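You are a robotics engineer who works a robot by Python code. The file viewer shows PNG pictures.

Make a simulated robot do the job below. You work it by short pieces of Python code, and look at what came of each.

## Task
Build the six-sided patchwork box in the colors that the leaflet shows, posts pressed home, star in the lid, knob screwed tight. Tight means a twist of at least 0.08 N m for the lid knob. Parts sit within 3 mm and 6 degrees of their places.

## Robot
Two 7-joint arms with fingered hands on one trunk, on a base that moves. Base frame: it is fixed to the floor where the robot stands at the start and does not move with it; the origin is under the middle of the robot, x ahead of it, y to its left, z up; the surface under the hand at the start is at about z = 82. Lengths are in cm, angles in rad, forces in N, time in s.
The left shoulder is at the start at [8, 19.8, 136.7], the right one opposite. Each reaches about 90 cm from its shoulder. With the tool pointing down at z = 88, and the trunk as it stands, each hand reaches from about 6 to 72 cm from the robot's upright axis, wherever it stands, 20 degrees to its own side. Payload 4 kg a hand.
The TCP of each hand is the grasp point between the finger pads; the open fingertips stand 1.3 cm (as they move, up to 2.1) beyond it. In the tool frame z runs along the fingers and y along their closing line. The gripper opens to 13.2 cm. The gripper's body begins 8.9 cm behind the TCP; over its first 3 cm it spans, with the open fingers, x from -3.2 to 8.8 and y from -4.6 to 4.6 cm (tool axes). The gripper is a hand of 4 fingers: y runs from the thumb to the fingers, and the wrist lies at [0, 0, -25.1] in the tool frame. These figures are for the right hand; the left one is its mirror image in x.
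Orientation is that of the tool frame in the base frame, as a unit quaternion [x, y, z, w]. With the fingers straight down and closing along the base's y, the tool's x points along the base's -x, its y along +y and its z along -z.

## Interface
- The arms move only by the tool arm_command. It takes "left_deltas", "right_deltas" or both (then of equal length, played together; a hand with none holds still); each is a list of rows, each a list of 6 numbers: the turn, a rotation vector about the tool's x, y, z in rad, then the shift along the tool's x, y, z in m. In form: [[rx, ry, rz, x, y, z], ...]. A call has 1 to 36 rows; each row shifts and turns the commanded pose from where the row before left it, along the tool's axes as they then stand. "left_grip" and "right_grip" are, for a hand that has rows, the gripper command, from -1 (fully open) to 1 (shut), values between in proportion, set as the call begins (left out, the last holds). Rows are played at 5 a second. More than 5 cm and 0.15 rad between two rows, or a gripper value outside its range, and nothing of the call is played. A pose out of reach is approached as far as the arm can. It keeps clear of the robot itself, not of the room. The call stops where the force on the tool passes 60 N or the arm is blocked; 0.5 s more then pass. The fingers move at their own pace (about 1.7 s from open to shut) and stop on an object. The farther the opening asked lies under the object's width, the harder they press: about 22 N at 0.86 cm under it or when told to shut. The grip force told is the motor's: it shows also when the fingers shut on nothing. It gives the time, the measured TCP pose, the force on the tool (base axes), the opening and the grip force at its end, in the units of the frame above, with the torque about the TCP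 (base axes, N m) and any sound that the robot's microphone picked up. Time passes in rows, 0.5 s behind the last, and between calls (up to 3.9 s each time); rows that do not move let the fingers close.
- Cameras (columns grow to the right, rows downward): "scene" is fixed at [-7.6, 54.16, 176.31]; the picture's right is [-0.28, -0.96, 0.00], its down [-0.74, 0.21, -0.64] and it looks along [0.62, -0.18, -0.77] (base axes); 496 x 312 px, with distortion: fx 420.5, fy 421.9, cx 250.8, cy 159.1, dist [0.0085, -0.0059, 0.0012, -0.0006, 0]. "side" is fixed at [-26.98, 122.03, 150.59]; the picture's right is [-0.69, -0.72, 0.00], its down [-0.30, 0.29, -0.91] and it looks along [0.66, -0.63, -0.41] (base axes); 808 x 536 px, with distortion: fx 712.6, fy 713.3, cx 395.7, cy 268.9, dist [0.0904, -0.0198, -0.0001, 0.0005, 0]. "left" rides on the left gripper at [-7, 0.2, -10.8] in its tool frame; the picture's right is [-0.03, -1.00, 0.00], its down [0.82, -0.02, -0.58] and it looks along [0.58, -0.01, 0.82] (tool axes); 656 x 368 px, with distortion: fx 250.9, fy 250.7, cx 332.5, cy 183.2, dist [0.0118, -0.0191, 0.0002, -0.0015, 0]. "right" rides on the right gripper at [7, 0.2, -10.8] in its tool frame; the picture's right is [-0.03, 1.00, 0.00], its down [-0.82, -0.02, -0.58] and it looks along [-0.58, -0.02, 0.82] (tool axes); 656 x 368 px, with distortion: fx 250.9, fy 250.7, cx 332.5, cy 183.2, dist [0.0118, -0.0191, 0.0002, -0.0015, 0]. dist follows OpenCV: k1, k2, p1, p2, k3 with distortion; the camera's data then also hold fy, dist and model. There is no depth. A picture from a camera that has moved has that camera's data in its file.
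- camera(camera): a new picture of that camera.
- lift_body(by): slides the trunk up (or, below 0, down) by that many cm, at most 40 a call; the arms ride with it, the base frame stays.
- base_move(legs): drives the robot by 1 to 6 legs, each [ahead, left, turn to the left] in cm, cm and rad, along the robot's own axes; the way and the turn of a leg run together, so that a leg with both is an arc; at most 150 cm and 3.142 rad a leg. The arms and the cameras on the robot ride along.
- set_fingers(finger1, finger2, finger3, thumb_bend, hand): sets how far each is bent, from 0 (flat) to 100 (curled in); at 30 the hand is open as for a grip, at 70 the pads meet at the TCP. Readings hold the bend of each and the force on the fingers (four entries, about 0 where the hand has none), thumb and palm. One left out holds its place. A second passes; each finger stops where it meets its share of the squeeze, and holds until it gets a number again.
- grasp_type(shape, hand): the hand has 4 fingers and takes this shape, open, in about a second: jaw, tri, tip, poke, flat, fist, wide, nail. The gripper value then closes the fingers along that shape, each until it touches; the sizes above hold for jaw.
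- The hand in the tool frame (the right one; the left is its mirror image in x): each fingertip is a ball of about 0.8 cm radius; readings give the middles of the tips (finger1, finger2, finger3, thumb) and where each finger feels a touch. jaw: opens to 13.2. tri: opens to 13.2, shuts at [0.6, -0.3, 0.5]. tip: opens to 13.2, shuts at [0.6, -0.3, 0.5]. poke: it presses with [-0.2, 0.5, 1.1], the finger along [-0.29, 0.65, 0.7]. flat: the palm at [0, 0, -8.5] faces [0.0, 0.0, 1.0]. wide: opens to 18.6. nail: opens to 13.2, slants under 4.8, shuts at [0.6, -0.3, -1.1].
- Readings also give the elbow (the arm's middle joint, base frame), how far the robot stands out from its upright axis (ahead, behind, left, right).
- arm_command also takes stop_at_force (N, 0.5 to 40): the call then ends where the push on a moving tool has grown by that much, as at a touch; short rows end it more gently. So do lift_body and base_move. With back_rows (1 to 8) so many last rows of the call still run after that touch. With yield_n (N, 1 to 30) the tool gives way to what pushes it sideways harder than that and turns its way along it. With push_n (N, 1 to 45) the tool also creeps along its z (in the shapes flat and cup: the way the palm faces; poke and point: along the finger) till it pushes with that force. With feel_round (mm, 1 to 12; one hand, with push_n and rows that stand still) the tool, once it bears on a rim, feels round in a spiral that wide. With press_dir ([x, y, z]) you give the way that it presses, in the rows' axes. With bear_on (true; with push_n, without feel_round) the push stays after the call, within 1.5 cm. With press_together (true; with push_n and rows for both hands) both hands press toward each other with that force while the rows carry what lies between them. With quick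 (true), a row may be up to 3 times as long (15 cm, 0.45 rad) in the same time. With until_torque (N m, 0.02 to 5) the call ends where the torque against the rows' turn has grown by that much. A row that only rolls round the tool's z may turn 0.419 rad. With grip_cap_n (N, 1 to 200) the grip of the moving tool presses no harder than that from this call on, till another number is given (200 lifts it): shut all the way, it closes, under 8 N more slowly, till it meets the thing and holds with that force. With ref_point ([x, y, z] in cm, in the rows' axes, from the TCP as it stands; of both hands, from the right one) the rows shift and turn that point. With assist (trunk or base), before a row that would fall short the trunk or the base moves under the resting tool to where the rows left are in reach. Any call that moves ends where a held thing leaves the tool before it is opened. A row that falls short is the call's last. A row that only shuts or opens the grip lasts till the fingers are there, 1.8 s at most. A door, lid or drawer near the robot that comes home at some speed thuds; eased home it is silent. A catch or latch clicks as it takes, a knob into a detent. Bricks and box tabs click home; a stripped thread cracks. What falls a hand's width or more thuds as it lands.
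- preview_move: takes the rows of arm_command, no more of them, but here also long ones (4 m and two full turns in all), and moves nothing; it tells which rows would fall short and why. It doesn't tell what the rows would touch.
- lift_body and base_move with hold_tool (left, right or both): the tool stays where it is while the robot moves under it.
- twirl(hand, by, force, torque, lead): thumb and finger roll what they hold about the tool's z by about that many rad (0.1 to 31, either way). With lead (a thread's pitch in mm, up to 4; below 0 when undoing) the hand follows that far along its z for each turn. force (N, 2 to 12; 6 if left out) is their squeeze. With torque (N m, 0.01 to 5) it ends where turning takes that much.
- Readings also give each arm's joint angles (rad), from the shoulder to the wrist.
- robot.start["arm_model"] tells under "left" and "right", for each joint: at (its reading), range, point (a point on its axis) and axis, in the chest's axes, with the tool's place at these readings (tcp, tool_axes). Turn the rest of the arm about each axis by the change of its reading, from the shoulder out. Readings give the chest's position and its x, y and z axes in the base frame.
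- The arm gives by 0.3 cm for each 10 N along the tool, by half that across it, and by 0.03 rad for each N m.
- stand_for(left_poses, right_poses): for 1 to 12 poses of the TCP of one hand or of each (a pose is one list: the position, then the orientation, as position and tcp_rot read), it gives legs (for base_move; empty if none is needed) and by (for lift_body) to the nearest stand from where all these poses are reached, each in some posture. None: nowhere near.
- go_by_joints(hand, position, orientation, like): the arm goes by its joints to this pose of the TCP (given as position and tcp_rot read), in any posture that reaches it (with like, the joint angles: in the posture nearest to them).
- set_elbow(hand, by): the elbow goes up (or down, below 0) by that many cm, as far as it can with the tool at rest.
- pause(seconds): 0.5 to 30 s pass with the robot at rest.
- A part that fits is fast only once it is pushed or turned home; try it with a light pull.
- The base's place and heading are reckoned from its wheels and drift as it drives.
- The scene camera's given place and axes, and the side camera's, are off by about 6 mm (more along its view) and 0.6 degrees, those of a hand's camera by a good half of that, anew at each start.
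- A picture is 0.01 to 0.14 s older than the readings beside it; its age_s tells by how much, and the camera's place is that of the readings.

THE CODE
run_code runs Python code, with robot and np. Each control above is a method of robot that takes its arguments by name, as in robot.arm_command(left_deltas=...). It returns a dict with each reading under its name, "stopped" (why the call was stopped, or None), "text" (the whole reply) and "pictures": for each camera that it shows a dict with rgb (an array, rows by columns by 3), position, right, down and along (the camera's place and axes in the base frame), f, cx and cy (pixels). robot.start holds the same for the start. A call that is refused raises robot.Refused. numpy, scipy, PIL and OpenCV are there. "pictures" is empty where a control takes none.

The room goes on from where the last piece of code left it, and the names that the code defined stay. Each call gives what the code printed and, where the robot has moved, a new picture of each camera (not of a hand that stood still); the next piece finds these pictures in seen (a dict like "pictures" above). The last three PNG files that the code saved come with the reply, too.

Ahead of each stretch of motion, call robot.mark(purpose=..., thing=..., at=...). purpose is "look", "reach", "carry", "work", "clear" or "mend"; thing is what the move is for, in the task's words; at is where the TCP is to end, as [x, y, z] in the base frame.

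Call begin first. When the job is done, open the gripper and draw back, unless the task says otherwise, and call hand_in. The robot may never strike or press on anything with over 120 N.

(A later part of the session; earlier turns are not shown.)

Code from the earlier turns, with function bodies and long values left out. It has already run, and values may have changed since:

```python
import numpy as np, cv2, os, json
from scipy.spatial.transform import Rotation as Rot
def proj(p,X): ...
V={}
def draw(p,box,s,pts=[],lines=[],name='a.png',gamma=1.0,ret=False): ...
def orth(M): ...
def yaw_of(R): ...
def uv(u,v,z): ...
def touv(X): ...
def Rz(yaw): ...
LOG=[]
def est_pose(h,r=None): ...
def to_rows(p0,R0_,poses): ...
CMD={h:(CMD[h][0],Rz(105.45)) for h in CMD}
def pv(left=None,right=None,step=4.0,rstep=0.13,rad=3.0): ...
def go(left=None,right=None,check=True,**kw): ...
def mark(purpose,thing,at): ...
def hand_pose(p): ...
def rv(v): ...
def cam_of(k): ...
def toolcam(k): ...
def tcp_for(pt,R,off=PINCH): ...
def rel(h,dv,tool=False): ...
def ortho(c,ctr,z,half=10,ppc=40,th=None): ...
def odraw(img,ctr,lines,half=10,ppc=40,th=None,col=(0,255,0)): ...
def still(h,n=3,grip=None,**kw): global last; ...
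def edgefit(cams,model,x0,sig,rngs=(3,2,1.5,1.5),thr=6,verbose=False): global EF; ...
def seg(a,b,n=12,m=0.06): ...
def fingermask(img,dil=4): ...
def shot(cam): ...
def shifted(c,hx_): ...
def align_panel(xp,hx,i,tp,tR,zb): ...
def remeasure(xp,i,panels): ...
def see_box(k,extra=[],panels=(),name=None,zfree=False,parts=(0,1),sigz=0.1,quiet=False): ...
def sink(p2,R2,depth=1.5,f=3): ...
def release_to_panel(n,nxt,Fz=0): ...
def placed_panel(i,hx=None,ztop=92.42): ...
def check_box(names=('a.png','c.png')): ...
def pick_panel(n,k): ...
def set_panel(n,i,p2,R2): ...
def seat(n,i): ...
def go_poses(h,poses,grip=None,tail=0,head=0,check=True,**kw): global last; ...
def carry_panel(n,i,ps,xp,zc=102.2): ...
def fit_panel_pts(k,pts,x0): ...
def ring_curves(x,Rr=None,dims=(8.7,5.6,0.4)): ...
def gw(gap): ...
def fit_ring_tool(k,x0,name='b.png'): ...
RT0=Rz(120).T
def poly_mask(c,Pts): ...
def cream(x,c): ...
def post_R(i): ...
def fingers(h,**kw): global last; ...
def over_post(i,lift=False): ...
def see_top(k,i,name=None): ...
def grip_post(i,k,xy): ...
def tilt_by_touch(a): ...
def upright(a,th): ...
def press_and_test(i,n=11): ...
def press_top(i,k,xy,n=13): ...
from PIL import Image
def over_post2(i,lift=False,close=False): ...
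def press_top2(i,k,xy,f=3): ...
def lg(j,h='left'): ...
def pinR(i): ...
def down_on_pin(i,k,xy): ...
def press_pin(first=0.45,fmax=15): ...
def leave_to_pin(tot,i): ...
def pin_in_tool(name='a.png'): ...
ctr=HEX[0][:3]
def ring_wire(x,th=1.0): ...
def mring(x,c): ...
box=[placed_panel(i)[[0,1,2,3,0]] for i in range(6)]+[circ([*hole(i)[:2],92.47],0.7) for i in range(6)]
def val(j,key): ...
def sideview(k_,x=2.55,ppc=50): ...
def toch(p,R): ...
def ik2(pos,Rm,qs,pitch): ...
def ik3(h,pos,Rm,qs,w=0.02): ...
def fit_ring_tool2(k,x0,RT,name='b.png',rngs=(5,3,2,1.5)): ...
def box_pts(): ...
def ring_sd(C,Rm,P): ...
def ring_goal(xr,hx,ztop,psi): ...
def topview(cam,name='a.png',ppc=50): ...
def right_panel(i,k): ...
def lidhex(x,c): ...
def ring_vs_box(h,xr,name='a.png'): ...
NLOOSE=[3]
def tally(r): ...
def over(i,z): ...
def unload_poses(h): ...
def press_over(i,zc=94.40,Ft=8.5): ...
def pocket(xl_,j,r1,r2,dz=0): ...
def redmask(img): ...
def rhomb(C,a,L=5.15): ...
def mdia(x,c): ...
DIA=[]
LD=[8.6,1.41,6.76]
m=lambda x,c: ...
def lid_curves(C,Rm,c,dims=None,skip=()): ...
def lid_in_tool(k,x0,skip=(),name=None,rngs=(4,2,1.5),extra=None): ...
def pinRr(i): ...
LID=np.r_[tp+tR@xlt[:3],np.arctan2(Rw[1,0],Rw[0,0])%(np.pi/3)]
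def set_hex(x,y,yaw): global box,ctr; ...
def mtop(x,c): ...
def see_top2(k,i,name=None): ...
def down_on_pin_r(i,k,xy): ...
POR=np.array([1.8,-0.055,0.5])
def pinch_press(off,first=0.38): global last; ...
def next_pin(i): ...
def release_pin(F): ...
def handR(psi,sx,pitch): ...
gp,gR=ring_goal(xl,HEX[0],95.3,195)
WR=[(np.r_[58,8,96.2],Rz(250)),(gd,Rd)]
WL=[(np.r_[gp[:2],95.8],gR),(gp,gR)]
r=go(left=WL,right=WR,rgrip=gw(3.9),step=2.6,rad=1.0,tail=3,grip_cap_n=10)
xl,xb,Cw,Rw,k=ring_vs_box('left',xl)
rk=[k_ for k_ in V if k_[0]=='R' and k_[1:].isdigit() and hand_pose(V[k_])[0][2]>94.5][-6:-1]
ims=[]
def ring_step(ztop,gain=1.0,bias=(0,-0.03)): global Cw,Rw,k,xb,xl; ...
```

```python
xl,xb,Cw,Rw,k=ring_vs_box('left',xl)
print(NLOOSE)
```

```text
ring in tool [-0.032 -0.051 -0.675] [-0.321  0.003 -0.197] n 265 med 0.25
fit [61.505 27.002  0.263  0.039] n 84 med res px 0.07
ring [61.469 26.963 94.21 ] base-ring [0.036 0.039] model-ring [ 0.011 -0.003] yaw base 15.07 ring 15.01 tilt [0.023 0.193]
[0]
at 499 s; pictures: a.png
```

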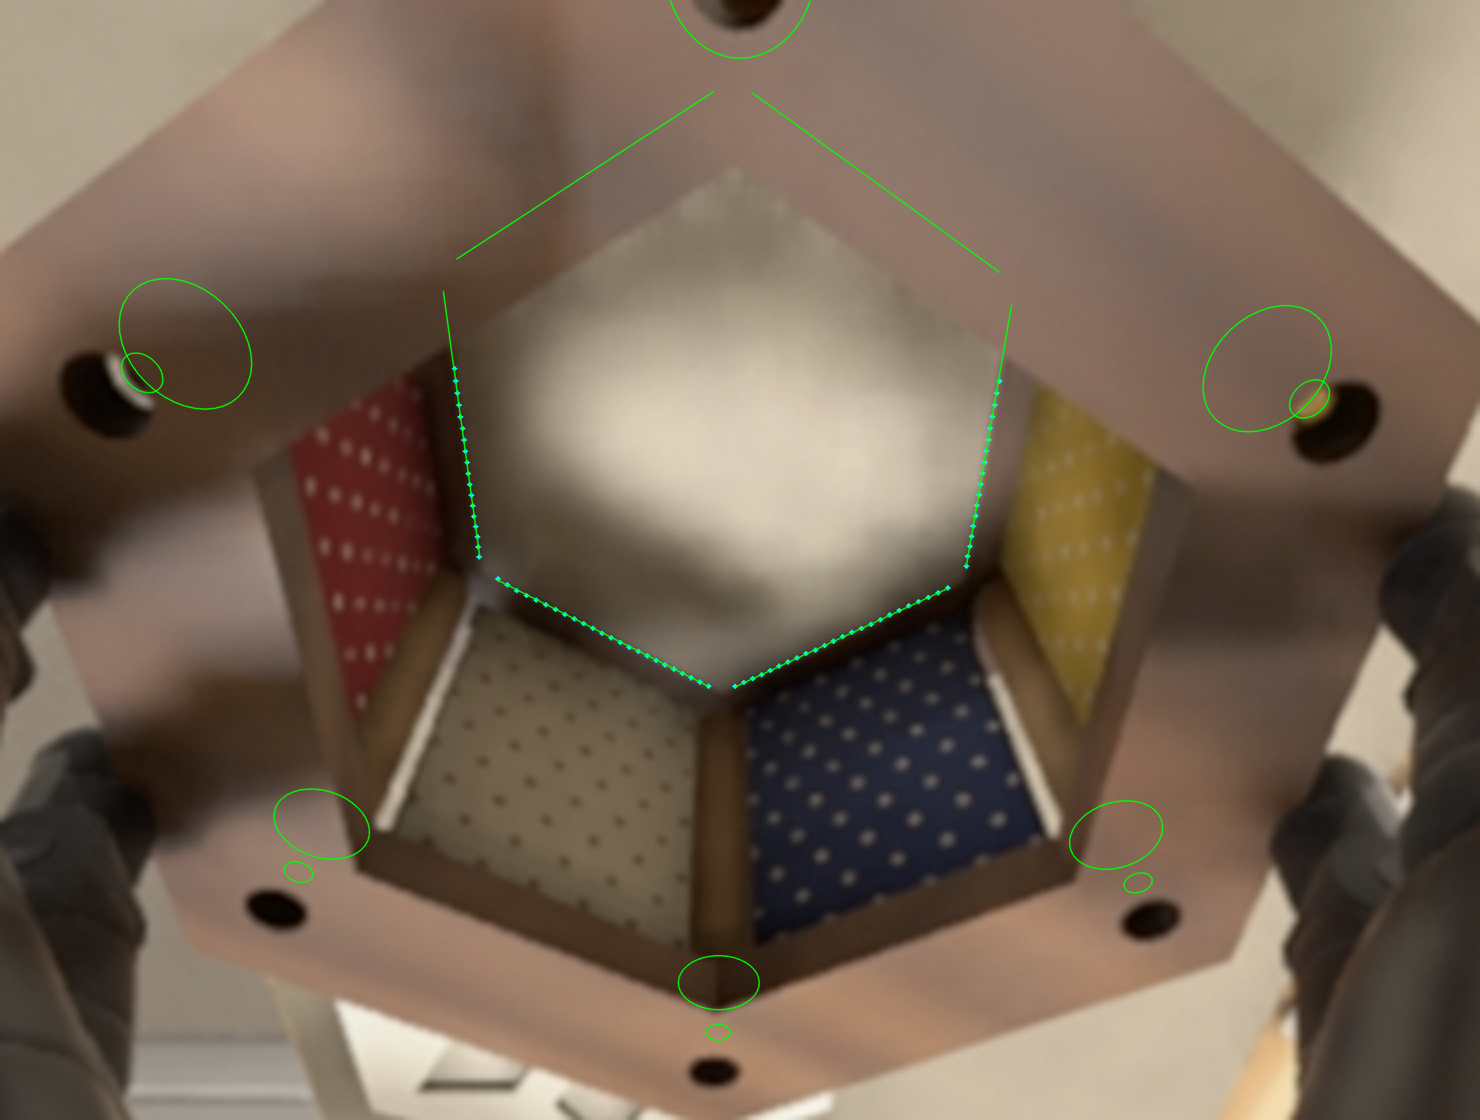

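```python
mark('clear','ring',CMD['left'][0])
r=still('left',2,grip=gw(16.6),grip_cap_n=10);tally(r)
lg(len(LOG)-1)
xl2,xb,Cw,Rw,k=ring_vs_box('left',xl+[0,0,0.55,0,0,0])
```

```text
270 time_s: 500.8 | position: [61.36, 26.91, 93.56] | contact_force: [-0.2, 0.9, 0.9] | mean force: [-0.31, 0.14, -0.32] | torque: [0.0, -0.01, -0.01] | bend: [14.0, 15.0, 14.0, 5.0] | finger forces: [0.0, 0.0, 0.1, 0.1, 0.0, 0.0]
ring in tool [-0.052 -0.049 -0.088] [-0.394 -0.501 -0.281] n 284 med 0.21
fit [61.511 27.001  0.261  0.035] n 85 med res px 0.07
ring [61.465 26.98  93.644] base-ring [0.046 0.021] model-ring [ 0.015 -0.02 ] yaw base 14.98 ring 15.09 tilt [ 0.216 -0.268]
at 501 s; pictures: scene, left, side, a.png
```

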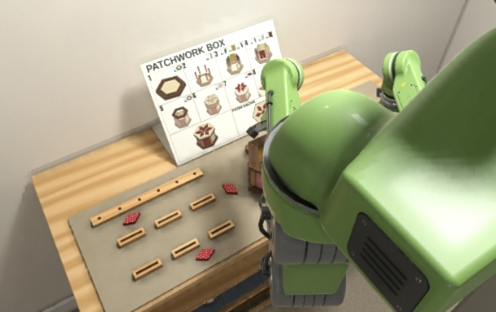

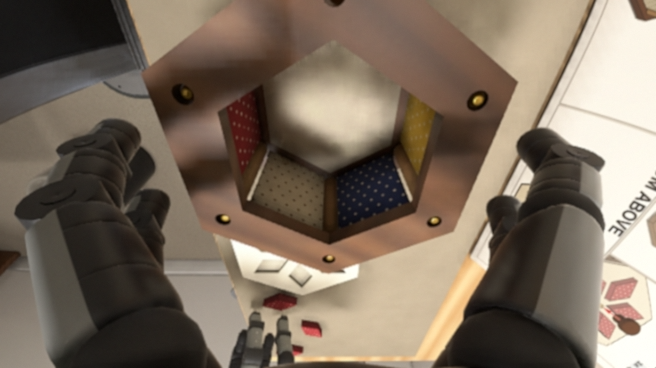

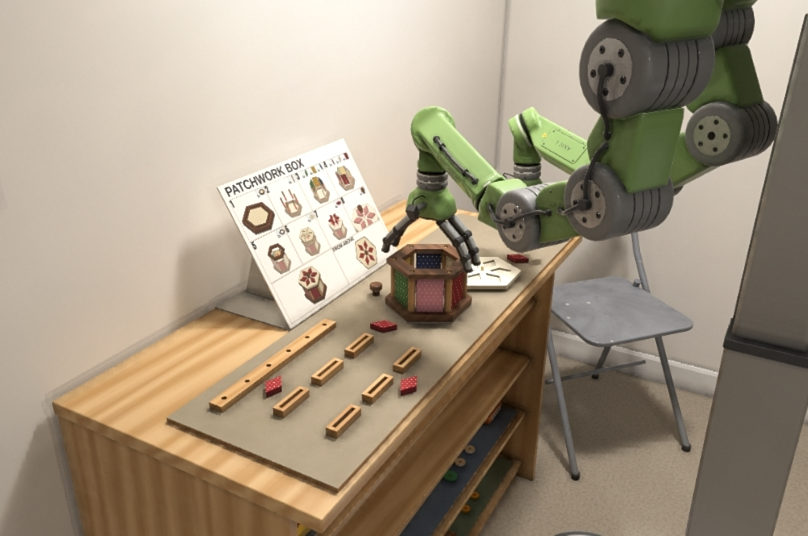

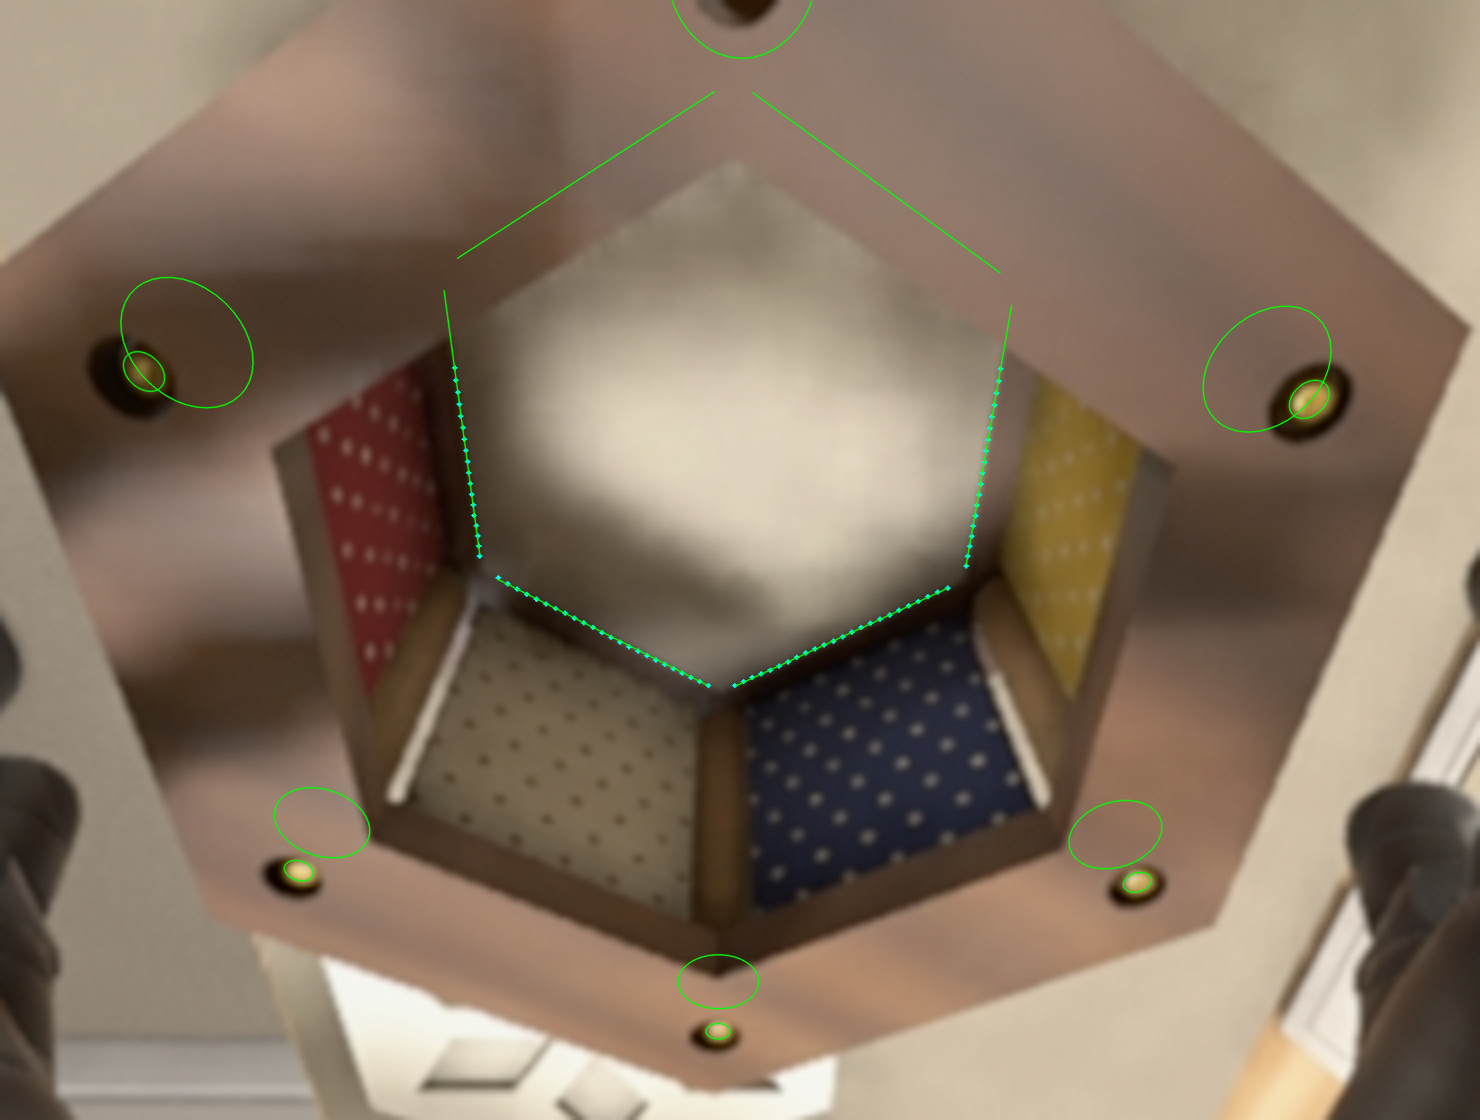

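```python
RINGW=(Cw.copy(),Rw.copy())
def fit_dia(h,x0,name='a.png',k=None,sig=(.3,.3,.03,.08,.05)):
    k=k or shot(h);c=cam_of(k);c['mask']=fingermask(c['rgb'],2)
    x=edgefit([c],mdia,x0,sig,rngs=(8,4,2,1.5),verbose=True)
    q=rhomb(x[:3],x[3],x[4]);P=proj(c,q);m=P.mean(0)
    lo=q-[0,0,1.0]
    draw(c,(m[0]-110,m[1]-80,m[0]+110,m[1]+80),5,EF['pts'][0],[proj(c,q[[0,1,2,3,0]]),proj(c,lo[[0,1,2,3,0]])],name=name,gamma=0.7)
    print('deg',np.degrees(x[3]))
    return x,k
x0=DIA[0].copy();x0[2]=84.0;x0[4]=5.2
xd,kd=fit_dia('right',x0)
print(est_pose('right'),CMD['right'])
```

```text
fit [62.217 -4.218 84.004  0.346  5.244] n 56 med res px 0.17
deg 19.803367255839493
(array([60.644, -4.069, 88.434]), array([[ 0.983, -0.175, -0.063],
       [-0.174, -0.985,  0.011],
       [-0.064, -0.   , -0.998]])) (array([60.574, -4.055, 88.124]), array([[ 0.981, -0.18 , -0.069],
       [-0.18 , -0.984,  0.013],
       [-0.07 ,  0.   , -0.998]]))
at 501 s; pictures: a.png
```

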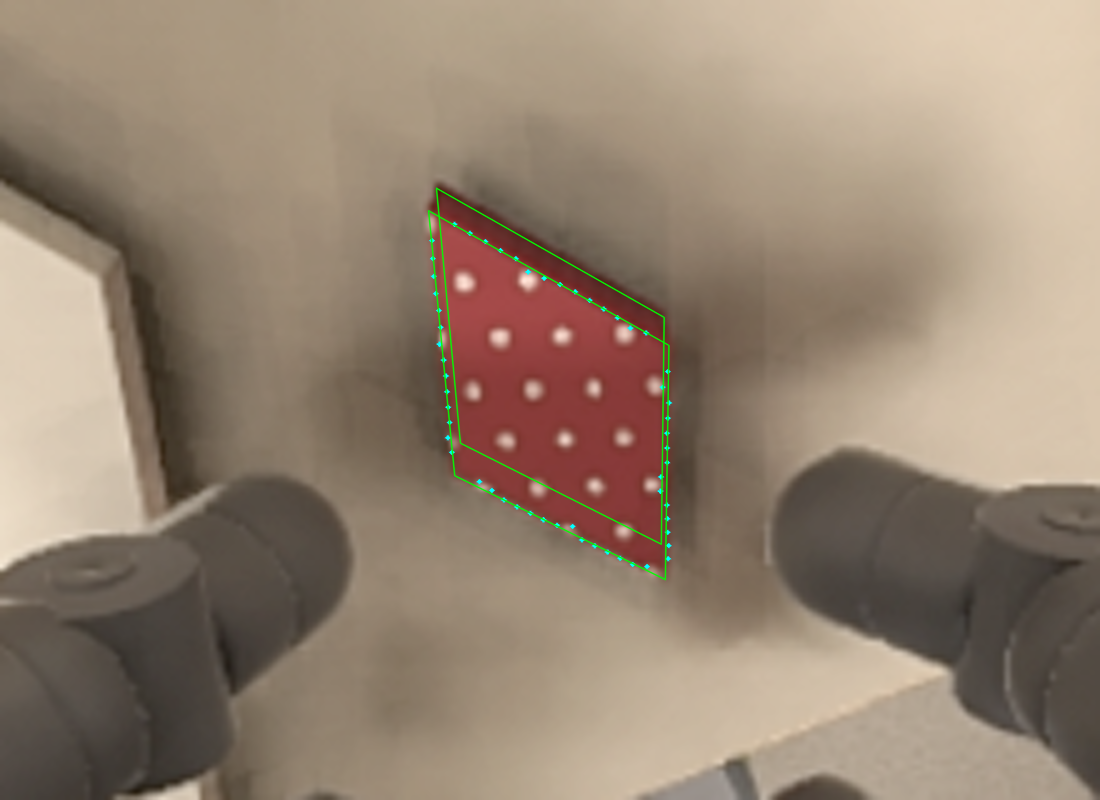

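```python
DIA[0]=xd.copy()
k=shot('side');c=cam_of(k)
cc=uv(2,16,84)
im=ortho(c,cc,84.1,half=12,ppc=40)
grid=[np.array([uv(u,4,84),uv(u,28,84)]) for u in(-5,0,5,10)]+[np.array([uv(-10,v,84),uv(14,v,84)]) for v in(10,15,20,25)]
odraw(im,cc,grid,half=12,ppc=40,col=(0,200,255))
odraw(im,cc,[rhomb(DIA[3][:3],DIA[3][3],5.2)[[0,1,2,3,0]]],half=12,ppc=40)
Image.fromarray(im).save('a.png')
print([touv(d[:3]) for d in DIA])
print([ (kk,np.round(touv(hand_pose(V[kk])[0]),1),round(yaw_of(hand_pose(V[kk])[1]))) for kk in V if kk.startswith('L') and V[kk]['cam']=='left'][-60:])
```

```text
[array([ -7.793, -30.419,  84.004]), array([ -3.147, -39.075,  84.   ]), array([ -7.748, -47.965,  84.   ]), array([ 2.897, 12.75 , 83.933]), array([-11.033,  27.739,  83.998]), array([ 8.304, 39.007, 84.35 ])]
[('L141', array([  5.8,  -0.1, 102. ]), 195), ('L144', array([ 5.9, -0.1, 93.3]), 194), ('L145', array([-7.1, 21.1, 94. ]), 196), ('L146', array([-7.1, 21. , 90.9]), 195), ('L147', array([  2.7,  -5.5, 102. ]), 135), ('L150', array([ 2.7, -5.3, 93.2]), 135), ('L151', array([ 3.1, 21. , 94.1]), 196), ('L152', array([ 3. , 20.9, 90.8]), 196), ('L153', array([ -3.1,   5.3, 101.9]), 135), ('L156', array([-3.3,  5.2, 93.9]), 134), ('L157', array([-3.1,  5.3, 93.5]), 133), ('L159', array([ 2.9, 41.2, 93.9]), 196), ('L160', array([ 3. , 41.1, 90.8]), 196), ('L161', array([ -3.4,  -5. , 102.3]), 255), ('L164', array([-3.4, -5.3, 93.2]), 255), ('L165', array([-7. , 31.2, 93.9]), 196), ('L166', array([-7. , 31. , 90.8]), 196), ('L167', array([ -6.3,   0.1, 102. ]), 195), ('L170', array([-6.3, -0.1, 93.5]), 195), ('L171', array([ 2.1, 27.1, 99. ]), 196), ('L179', array([ 2.1, 27.2, 98.9]), 196), ('L185', array([ 1.9, 27. , 98.9]), 196), ('L186', array([-7.1,  2. , 95.2]), 165), ('L187', array([-7. ,  2.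 , 91.9]), 165), ('L188', array([-7.1,  2. , 91.9]), 165), ('L189', array([ 4.9, -5.1, 95.3]), 165), ('L192', array([ 4.9, -5.3, 92.5]), 165), ('L193', array([ 6.8,  1.8, 95.1]), 225), ('L194', array([ 6.9,  1.8, 93.5]), 225), ('L195', array([ 7.1,  1.9, 95.1]), 235), ('L196', array([-5.7, -5.2, 95.2]), 215), ('L197', array([-5.7, -5.1, 93.6]), 215), ('L198', array([ 1.6, -7.2, 95.2]), 275), ('L199', array([ 1.6, -7.3, 93.7]), 275), ('L200', array([ 1.7,  7.3, 95.1]), 295), ('L201', array([ 1.7,  7.3, 93.7]), 295), ('L202', array([ 1.4, -7.3, 95.2]), 275), ('L203', array([ 1.7, -7.3, 93.6]), 275), ('L204', array([ 5.8, -0. , 94.9]), 195), ('L205', array([ 6. , -0.1, 92.7]), 195), ('L206', array([ 5.9, -0. , 95.9]), 195), ('L210', array([ 1.7, 22.5, 97.9]), 196), ('L213', array([-5. , -8.8, 92.8]), 166), ('L215', array([-3.6, -5.5, 89.9]), 166), ('L216', array([-3.6, -5.4, 90. ]), 166), ('L217', array([-0.2, -0.1, 95.5]), 195), ('L225', array([-0.2, -0.1, 94.7]), 195), ('L227', array([-0.2,  0.1, 93.4]), 195), ('L228', array([-0.3,  0. , 93. ]), 195), ('L229', array([-0.3,  0. , 93. ]), 195), ('L233', array([-0.4, -0. , 96.7]), 195), ('L234', array([-0.3, -0.3, 92.9]), 195), ('L236', array([-0.2, -0.2, 92.9]), 195), ('L238', array([-0.2, -0.2, 95.2]), 195), ('L257', array([-0.2, 26.8, 94.9]), 195), ('L258', array([-0.3, -0.4, 94.5]), 195), ('L259', array([-0.1, -0.2, 94. ]), 195), ('L260', array([-0.2, -0.2, 93.5]), 195), ('L261', array([-0.2, -0.2, 93.5]), 195), ('L262', array([-0.2, -0.2, 93.6]), 195)]
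at 501 s; pictures: a.png
```

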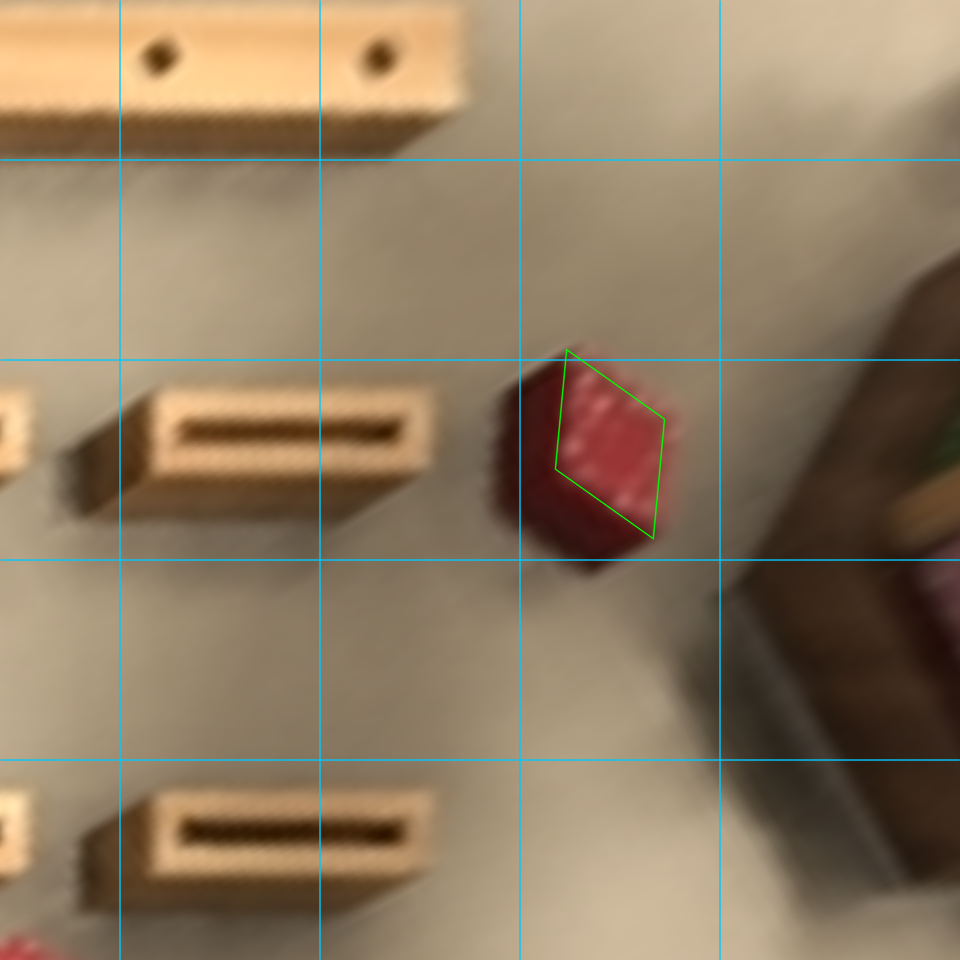

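```python
def aim(h,pos,R):
    """command pose that brings the measured pose to (pos,R), using the present offset"""
    e=est_pose(h);p,Rc=CMD[h]
    return (np.array(pos,float)+(p-e[0]),orth(R@e[1].T@Rc))
POL=np.array([-1.8,0.0,0.5]);POLF=np.array([1.8,0.0,0.5])
Rr=handR(np.degrees(xd[3])+240,-1,4)
print(Rr,CMD['right'][1])
pr=tcp_for([xd[0],xd[1],83.88],Rr,POR);print(pr)
R3=Rz(160.2);p3=tcp_for([*DIA[3][:2],88.0],R3,POLF);print(p3,touv(p3))
pl,Rl=CMD['left']
print(pv(left=[(pl+[0,0,3.3],Rl),(np.r_[p3[:2],97.0],R3),(p3,R3),(p3-[0,0,4.1],R3)]))
# placement reach for the left
def pk(j,L=None):
    L=LID if L is None else L
    return pocket(L,j,LD[1],LD[2]).mean(0),np.degrees(L[3])-30-60*j
for j,psi,off,sx,pt in[(3,285.8,POLF,-1,0),(3,225.8,POLF,-1,0),(5,105.8,POLF,-1,0),(5,165.8,POLF,-1,0),(4,345.8,POL,1,10),(4,345.8,POL,1,4),(5,285.8,POL,1,4),(3,105.8,POL,1,4),(3,45.8,POL,1,4),(4,165.8,POLF,-1,0),(4,225.8,POLF,-1,0)]:
    c_,a_=pk(j);R=handR(psi,sx,pt);p=tcp_for(c_+[0,0,0.9],R,off)
    mid=uv(-12,0,97)
    t=robot.preview_move(left_deltas=to_rows(pl,Rl,[(pl+[0,0,3.3],Rl),(mid,Rz((195+psi)/2)),(p+[0,0,11],R),(p,R)]))['text']
    print(j,psi,pt,touv(p),t[:200])
```

```text
[[ 0.982 -0.177  0.069]
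 [-0.177 -0.984 -0.012]
 [ 0.07   0.    -0.998]] [[ 0.981 -0.18  -0.069]
 [-0.18  -0.984  0.013]
 [-0.07   0.    -0.998]]
[60.405 -3.948 84.253]
[61.514 41.929 88.5  ] [ 3.94  14.217 88.5  ]
(10, 'every row is in reach\nleft fingertips at the last pose, as now bent (base frame): [[53.3, 46.4, 84.6], [52.2, 43.0, 84.7], [69.3, 36.9, 84.8], [70.5, 40.4, 84.8]]')
3 285.8 0 [ -9.2   -16.403  86.085] every row is in reach
left fingertips at the last pose, as now bent (base frame): [[57.7, -0.6, 86.6], [61.1, 0.5, 86.7], [56.2, 17.9, 86.6], [52.6, 16.9, 86.6]]
3 225.8 0 [ -8.306 -14.841  86.085] every row is in reach
left fingertips at the last pose, as now bent (base frame): [[49.7, 5.1, 86.6], [52.4, 2.7, 86.7], [65.0, 15.7, 86.6], [62.3, 18.2, 86.6]]
5 105.8 0 [  1.489 -16.367  86.085] every row is in reach
left fingertips at the last pose, as now bent (base frame): [[66.5, 20.8, 86.5], [63.0, 19.7, 86.6], [68.0, 2.3, 86.7], [71.5, 3.3, 86.7]]
5 165.8 0 [  0.584 -14.811  86.085] every row is in reach
left fingertips at the last pose, as now bent (base frame): [[57.5, 16.8, 86.5], [56.8, 13.3, 86.6], [74.3, 8.9, 86.7], [75.2, 12.4, 86.7]]
4 345.8 10 [ -2.938 -12.725  85.765] every row is in reach
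left fingertips at the last pose, as now bent (base frame): [[70.4, 10.0, 86.6], [71.2, 13.5, 86.0], [53.6, 17.9, 85.9], [52.7, 14.4, 86.6]]
4 345.8 4 [ -2.952 -12.75   85.958] every row is in reach
left fingertips at the last pose, as now bent (base frame): [[70.4, 9.9, 86.6], [71.1, 13.4, 86.4], [53.6, 17.8, 86.3], [52.7, 14.3, 86.6]]
5 285.8 4 [  1.52  -16.367  85.958] every row is in reach
left fingertips at the last pose, as now bent (base frame): [[68.0, 2.3, 86.6], [71.5, 3.4, 86.5], [66.5, 20.8, 86.3], [63.0, 19.8, 86.6]]
3 105.8 4 [ -9.231 -16.403  85.958] every row is in reach
left fingertips at the last pose, as now bent (base frame): [[56.1, 17.9, 86.5], [52.7, 16.8, 86.3], [57.6, -0.6, 86.5], [61.2, 0.4, 86.7]]
3 45.8 4 [ -8.321 -14.814  85.958] every row is in reach
left fingertips at the last pose, as now bent (base frame): [[64.9, 15.7, 86.5], [62.3, 18.1, 86.4], [49.7, 5.1, 86.4], [52.3, 2.6, 86.7]]
4 165.8 0 [ -2.968 -12.776  86.085] every row is in reach
left fingertips at the last pose, as now bent (base frame): [[53.6, 17.8, 86.5], [52.8, 14.3, 86.6], [70.3, 9.9, 86.7], [71.2, 13.4, 86.6]]
4 225.8 0 [ -4.768 -12.783  86.085] every row is in reach
left fingertips at the last pose, as now bent (base frame): [[52.6, 8.0, 86.5], [55.3, 5.6, 86.7], [67.8, 18.6, 86.6], [65.2, 21.2, 86.6]]
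at 501 s; pictures: scene, side
```

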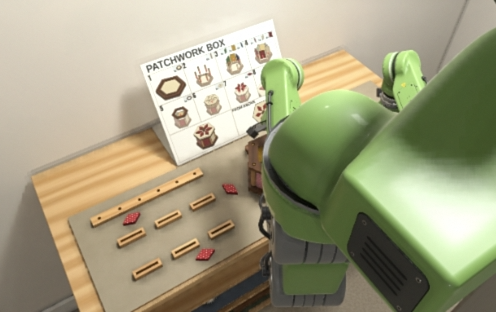

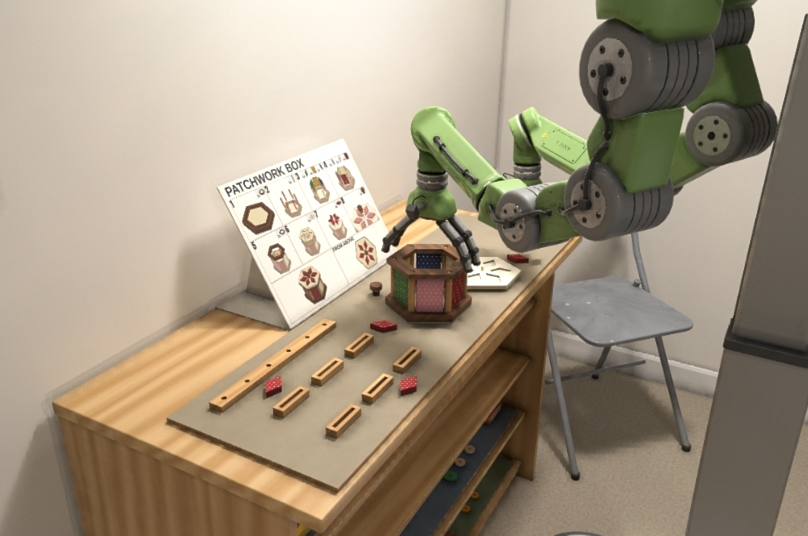

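```python
Rr=handR(np.degrees(xd[3])+240,1,4)
pr=tcp_for([xd[0],xd[1],83.9],Rr,POR);print(pr)
e=est_pose('right');pc=np.r_[pr[:2]+(CMD['right'][0]-e[0])[:2],pr[2]]
mark('reach','diamond',pr)
r=go(left=[(pl+[0,0,3.3],Rl)],right=[(pc+[0,0,1.5],Rr),(pc,Rr)],step=1.5,rad=1.0,grip_cap_n=200);tally(r)
e=est_pose('right');print('pinch',e[0]+e[1]@POR,yaw_of(e[1]),r['right_contact_force'],r['right_fingertips'])
xd2,kd=fit_dia('right',xd)
print(est_pose('left')[0])
```

```text
[60.474 -3.96  84.524]
left rows 4 cmd [61.634 27.123 96.992] est-cmd [-0.154 -0.15  -0.101] yaw 194.79 tilt [ 0.333 -0.098]
right rows 4 cmd [60.404 -3.947 84.524] est-cmd [ 0.181 -0.075  0.177] yaw 260.34 tilt [-3.765  0.639]
t=502.1 stopped=None
 left pos [61.52, 26.95, 96.85] F [-0.3, -1.0, 0.0] T [0.02, -0.01, 0.0] gap 16.5 gf 0.1 ff [0.1, 0.0, 0.0, 0.0, 0.1, 0.0]
 right pos [60.53, -3.99, 84.63] F [-0.3, 0.0, 0.0] T [0.01, 0.0, 0.01] gap 3.81 gf 0.1 ff [0.0, 0.0, 0.1, 0.0, 0.0, 0.1]
  left joints allow a turn about the tool's z of: [2.793, -3.665]
  right joints allow a turn about the tool's z of: [5.585, -0.698]
pinch [62.332 -4.264 84.082] 260.3388241476669 [-0.3, 0.0, 0.0] [[1.8, 2.69, 0.67], [-1.69, 2.76, 0.59], [-1.79, -2.79, 0.46], [1.81, -2.8, 0.5]]
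fit [62.293 -4.198 84.005  0.342  5.251] n 54 med res px 0.14
deg 19.57983122083245
[61.481 26.974 96.891]
at 502 s; pictures: scene, right, left, side, a.png
```

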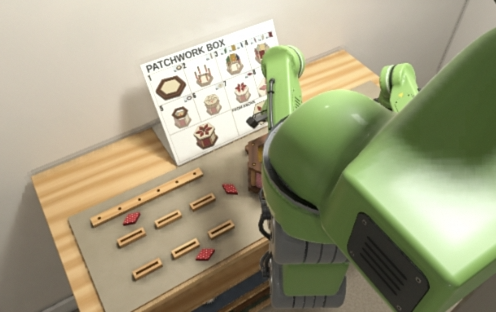

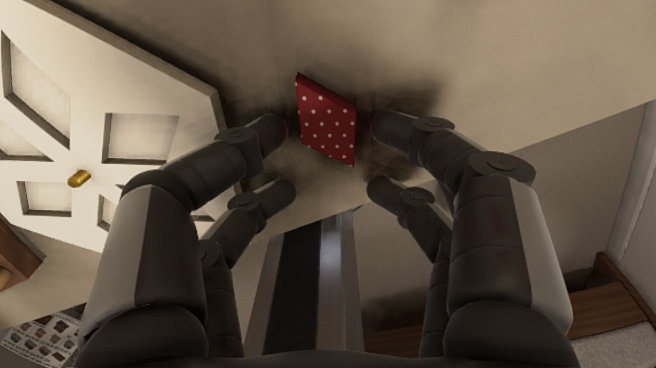

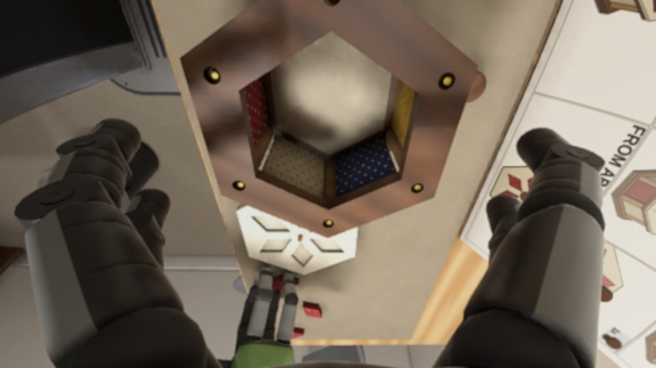

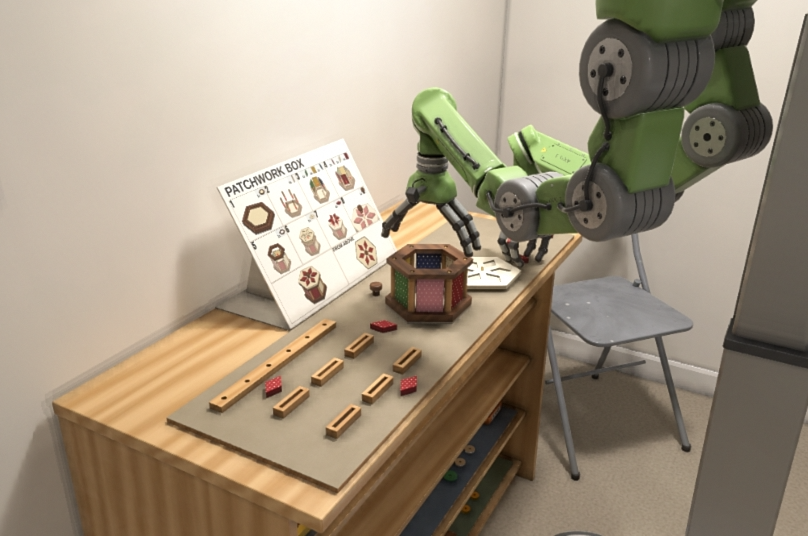

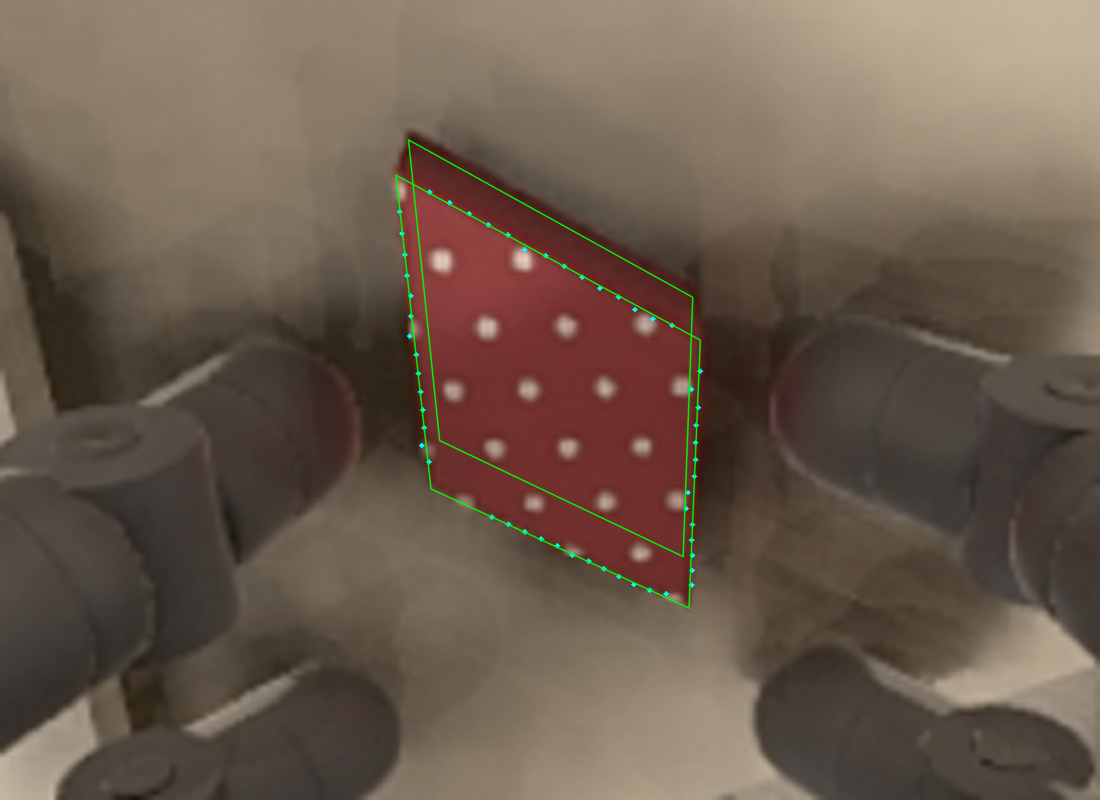

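```python
c=cam_of(kd);c['mask']=fingermask(c['rgb'],2)
def mdia2(x,c):
    q=rhomb(x[:3],x[3],x[4]);lo=q-[0,0,x[5]];cp=np.array(c['position']);out=[]
    for i in range(4):
        a,b=q[i],q[(i+1)%4];n=(a+b)/2-q.mean(0);t=b-a;n=n-t*(n@t)/(t@t);n/=np.linalg.norm(n)
        out.append(seg(a,b,14,0.1))
        if n@(cp-a)>0.25*abs(cp[2]-a[2]): out.append(seg(lo[i],lo[(i+1)%4],14,0.1))
    return out
for L,sL in[(5.2,0.002),(5.2,0.2)]:
    x=edgefit([c],mdia2,[*xd2[:4],L,1.15],[.3,.3,.5,.08,sL,.3],rngs=(3,2,1.5),verbose=True);print(EF['sd'])
tp,tR=hand_pose(V[kd]);print(tR.T@(x[:3]-tp))
# two views together: D0 from hover and from here
ks=[kk for kk in V if V[kk]['cam']=='right'][-2:];print(ks)
cs=[cam_of(kk) for kk in ks]
for c_ in cs:c_['mask']=fingermask(c_['rgb'],2)
for c_ in cs:
    x=edgefit([c_],mdia2,[*xd2[:4],5.2,1.15],[.3,.3,.5,.08,0.002,.3],rngs=(4,3,2,1.5),verbose=True)
xl_=lid_in_tool(kd,np.r_[tR.T@(np.array(LID[:3])-tp),Rot.from_matrix(tR.T@rv([0,0,LID[3]])@RT0.T).as_rotvec()],name='b.png')
print(tp+tR@xl_[:3]);print(RT0)
```

```text
fit [62.347 -4.211 84.112  0.342  5.2    1.329] n 67 med res px 0.12
[0.019 0.007 0.037 0.004 0.002 0.036]
fit [62.325 -4.206 84.068  0.342  5.221  1.334] n 67 med res px 0.12
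[0.143 0.035 0.286 0.004 0.137 0.05 ]
[ 1.784 -0.11   0.515]
['R263', 'R265']
fit [62.268 -4.231 84.14   0.346  5.2    1.306] n 70 med res px 0.15
fit [62.346 -4.211 84.111  0.342  5.2    1.329] n 66 med res px 0.14
lid in tool [ -0.036 -12.686   0.092] [  4.158   1.951 124.571] n 157 med 0.15
[62.672  8.491 84.611]
[[-0.866 -0.5   -0.   ]
 [-0.5    0.866  0.   ]
 [ 0.     0.    -1.   ]]
at 502 s; pictures: b.png
```

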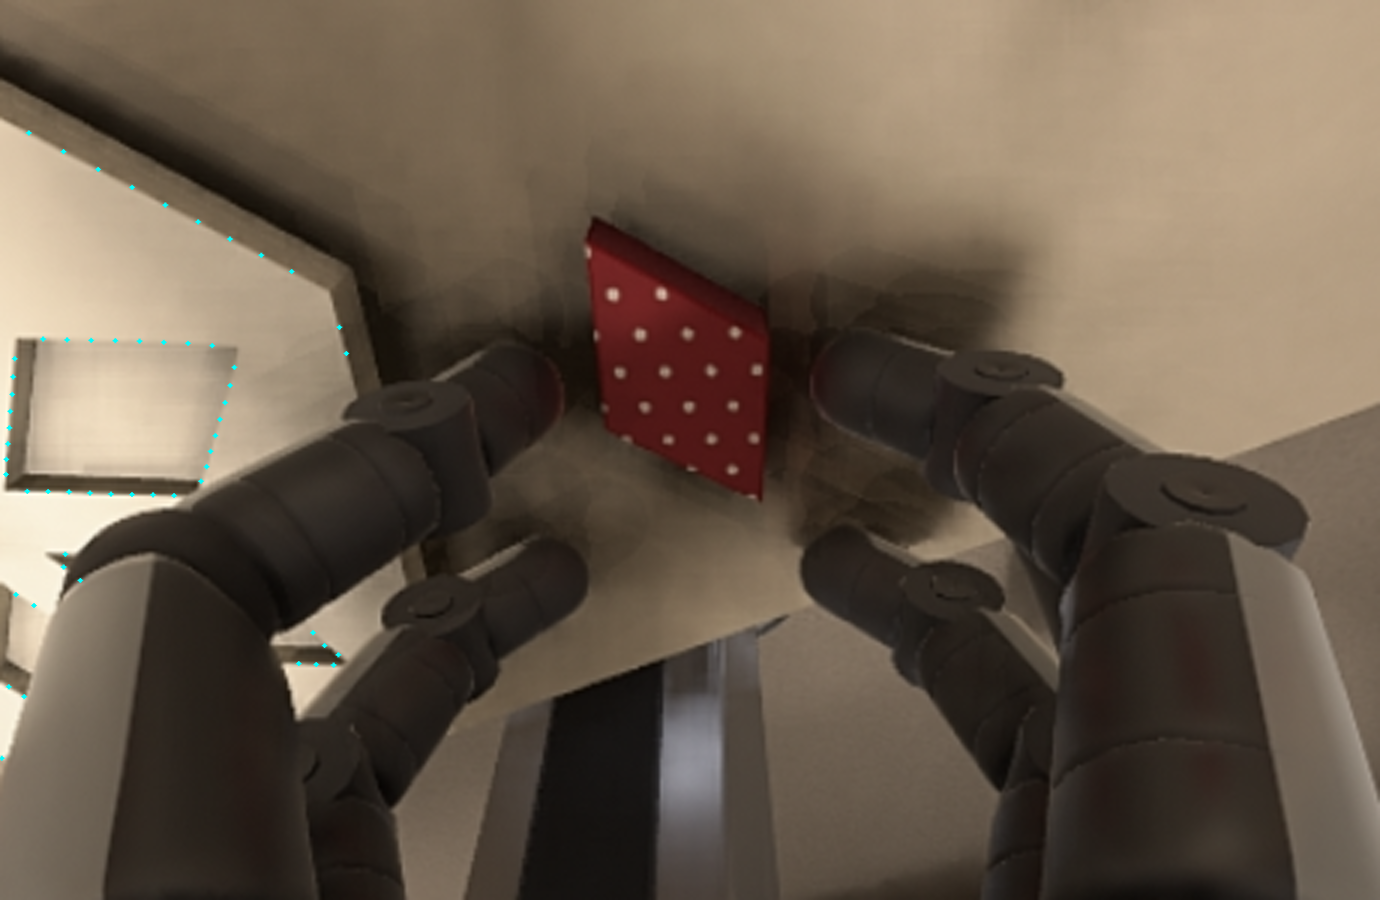

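```python
mark('reach','diamond',p3)
r=go(left=[(np.r_[p3[:2],97.0],R3),(p3,R3)],right=[rel('right',[0.01,0.04,-0.23])],lgrip=gw(3.8),step=3.5,rad=2.0,grip_cap_n=200);tally(r)
mark('reach','diamond',CMD['right'][0])
r=still('right',3,grip=gw(1.6),grip_cap_n=4);tally(r);lg(len(LOG)-1,'right');print(r['right_finger_gap'],r['right_fingertips'])
```

```text
left rows 9 cmd [61.514 41.929 88.5  ] est-cmd [-0.294 -0.196 -0.294] yaw 160.32 tilt [ 0.083 -0.143]
right rows 9 cmd [60.414 -3.907 84.294] est-cmd [0.086 0.022 0.224] yaw 260.38 tilt [-3.693  0.653]
t=505.1 stopped=None
 left pos [61.19, 41.69, 88.22] F [0.5, 0.2, 0.5] T [-0.02, 0.03, 0.01] gap 3.8 gf 0.0 ff [0.0, 0.0, 0.0, 0.0, 0.0, 0.0]
 right pos [60.49, -3.82, 84.57] F [-0.2, 0.6, -0.6] T [-0.03, -0.03, -0.01] gap 3.89 gf 0.0 ff [0.1, 0.0, 0.0, 0.1, 0.0, 0.0]
  left joints allow a turn about the tool's z of: [1.92, -4.363]
  right joints allow a turn about the tool's z of: [5.585, -0.698]
273 time_s: 506.3 | position: [60.48, -3.81, 84.57] | contact_force: [-0.4, -0.4, -0.7] | mean force: [0.19, -0.36, 0.42] | torque: [-0.02, -0.01, -0.05] | bend: [63.0, 69.0, 68.0, 63.0] | finger forces: [4.0, 0.1, 0.0, 0.0, 4.1, 0.0] | touch: [[1.94, 1.32, 0.52], -, -, [1.78, -1.38, 0.62]]
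2.1 [[1.93, 1.93, 0.44], [-1.76, 1.15, 0.28], [-1.79, -1.29, 0.3], [1.79, -1.87, 0.52]]
at 506 s; pictures: scene, right, left, side
```

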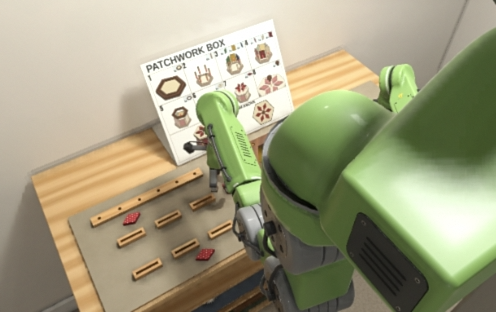

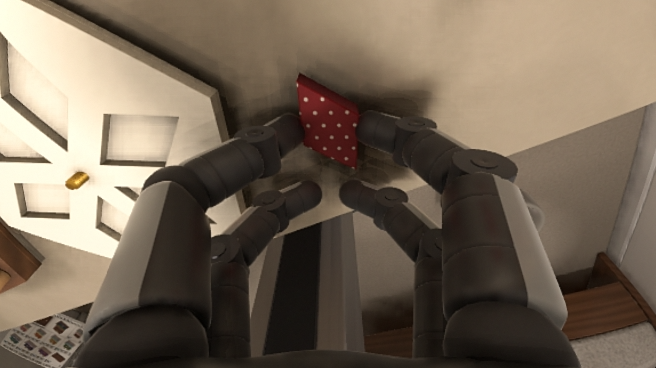

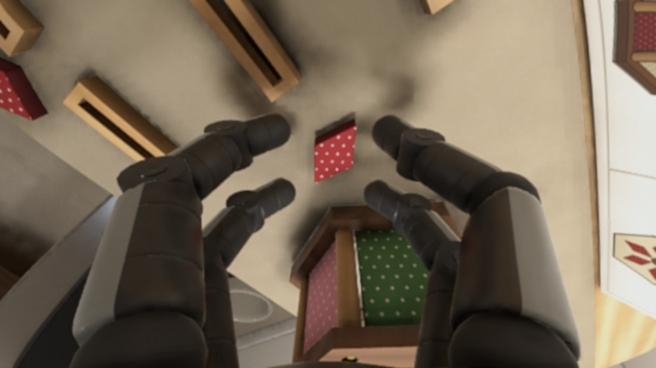

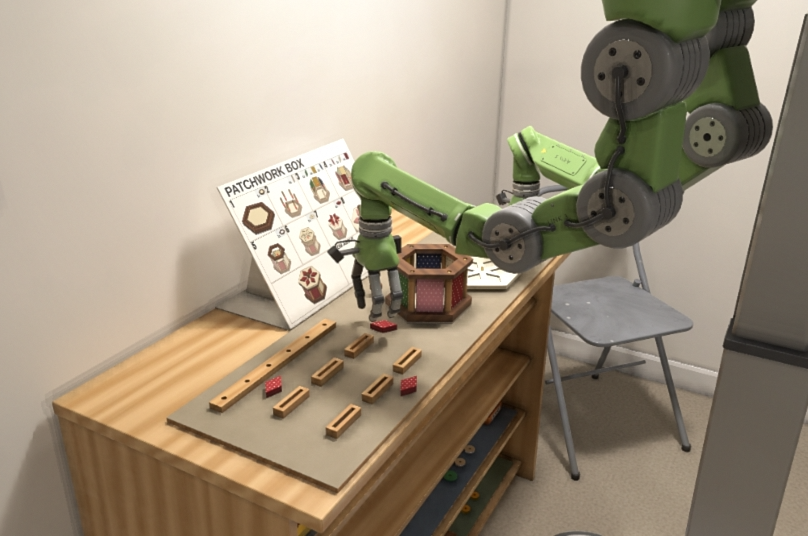

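```python
DL,DT=5.2,1.25
def dia_curves(C,Rm,c,bottom=True):
    q0=rhomb([0,0,0],0,DL);q=C+q0@Rm.T;lo=C+(q0-[0,0,DT])@Rm.T;out=[]
    for i in range(4):
        out.append(seg(q[i],q[(i+1)%4],14,0.1))
        if bottom and bottom[i]: out.append(seg(lo[i],lo[(i+1)%4],14,0.1))
    return out
def dia_in_tool(k,C0,R0_,name='a.png',rngs=(5,3,2,1.5)):
    c=toolcam(k);c['mask']=fingermask(c['rgb'],2)
    q=C0+rhomb([0,0,0],0,DL)@R0_.T;cp=np.array(c['position']);bt=[]
    for i in range(4):
        a,b=q[i],q[(i+1)%4];n=(a+b)/2-C0;t=b-a;n=n-t*(n@t)/(t@t);n/=np.linalg.norm(n)
        bt.append(n@(cp-a)>0.25*abs(R0_[:,2]@(cp-a)))
    m=lambda x,c:dia_curves(x[:3],rv(x[3:6])@R0_,c,bt)
    x=edgefit([c],m,np.r_[C0,0,0,0],[.3,.3,.3,.05,.05,.05],rngs=rngs)
    C,Rm=x[:3],rv(x[3:6])@R0_
    tp,tR=hand_pose(V[k]);W=tR@Rm
    print('dia in tool',C,'sd',EF['sd'][:3],np.degrees(EF['sd'][3:]),'n',EF['n'],'med %.2f'%EF['med'],'| world',tp+tR@C,'ang %.2f'%np.degrees(np.arctan2(W[1,0],W[0,0])),'tilt',np.degrees(W[:2,2]))
    if name:
        m_=proj(c,C[None])[0];draw(c,(m_[0]-110,m_[1]-80,m_[0]+110,m_[1]+80),5,EF['pts'][0],[proj(c,L) for L in m(x,c)],name=name,gamma=0.7)
    return C,Rm
def dia_guess(h,xd):
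    tp,tR=est_pose(h);return tR.T@(np.array(xd[:3])-tp),tR.T@rv([0,0,xd[3]])
def fit_dia(h,x0,name='a.png',k=None,rngs=(8,4,2,1.5)):
    k=k or shot(h);c=cam_of(k);c['mask']=fingermask(c['rgb'],2)
    x=edgefit([c],mdia2,[x0[0],x0[1],84.12,x0[3],DL,DT],[.3,.3,.15,.08,.005,.03],rngs=rngs,verbose=True)
    q=rhomb(x[:3],x[3],x[4]);P=proj(c,q);m=P.mean(0)
    draw(c,(m[0]-110,m[1]-80,m[0]+110,m[1]+80),5,EF['pts'][0],[proj(c,L) for L in mdia2(x,c)],name=name,gamma=0.7)
    print('deg',np.degrees(x[3]))
    return x[:5],k
xd[:3]=[62.346,-4.21,84.11]
k=shot('right');HELD={'right':dia_in_tool(k,*dia_guess('right',xd))}
x3,k3=fit_dia('left',DIA[3],name='b.png')
c=cam_of(k3);cc=uv(3,14,84);im=ortho(c,cc,84.2,half=8,ppc=50)
odraw(im,cc,[np.array([uv(u,4,84),uv(u,28,84)]) for u in(0,2,4,6)]+[np.array([uv(-10,v,84),uv(14,v,84)]) for v in(16,17,18)],half=8,ppc=50,col=(0,200,255));Image.fromarray(im).save('c.png')
print(touv(x3[:3]))
```

```text
dia in tool [ 1.789 -0.023  0.311] sd [0.021 0.011 0.066] [1.921 1.017 0.485] n 63 med 0.17 | world [62.239 -4.151 84.091] ang 20.18 tilt [0.231 2.977]
fit [60.94  40.176 84.185  0.696  5.2    1.247] n 70 med res px 0.11
deg 39.86901057339665
[ 2.916 12.683 84.185]
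at 506 s; pictures: a.png, b.png, c.png
```

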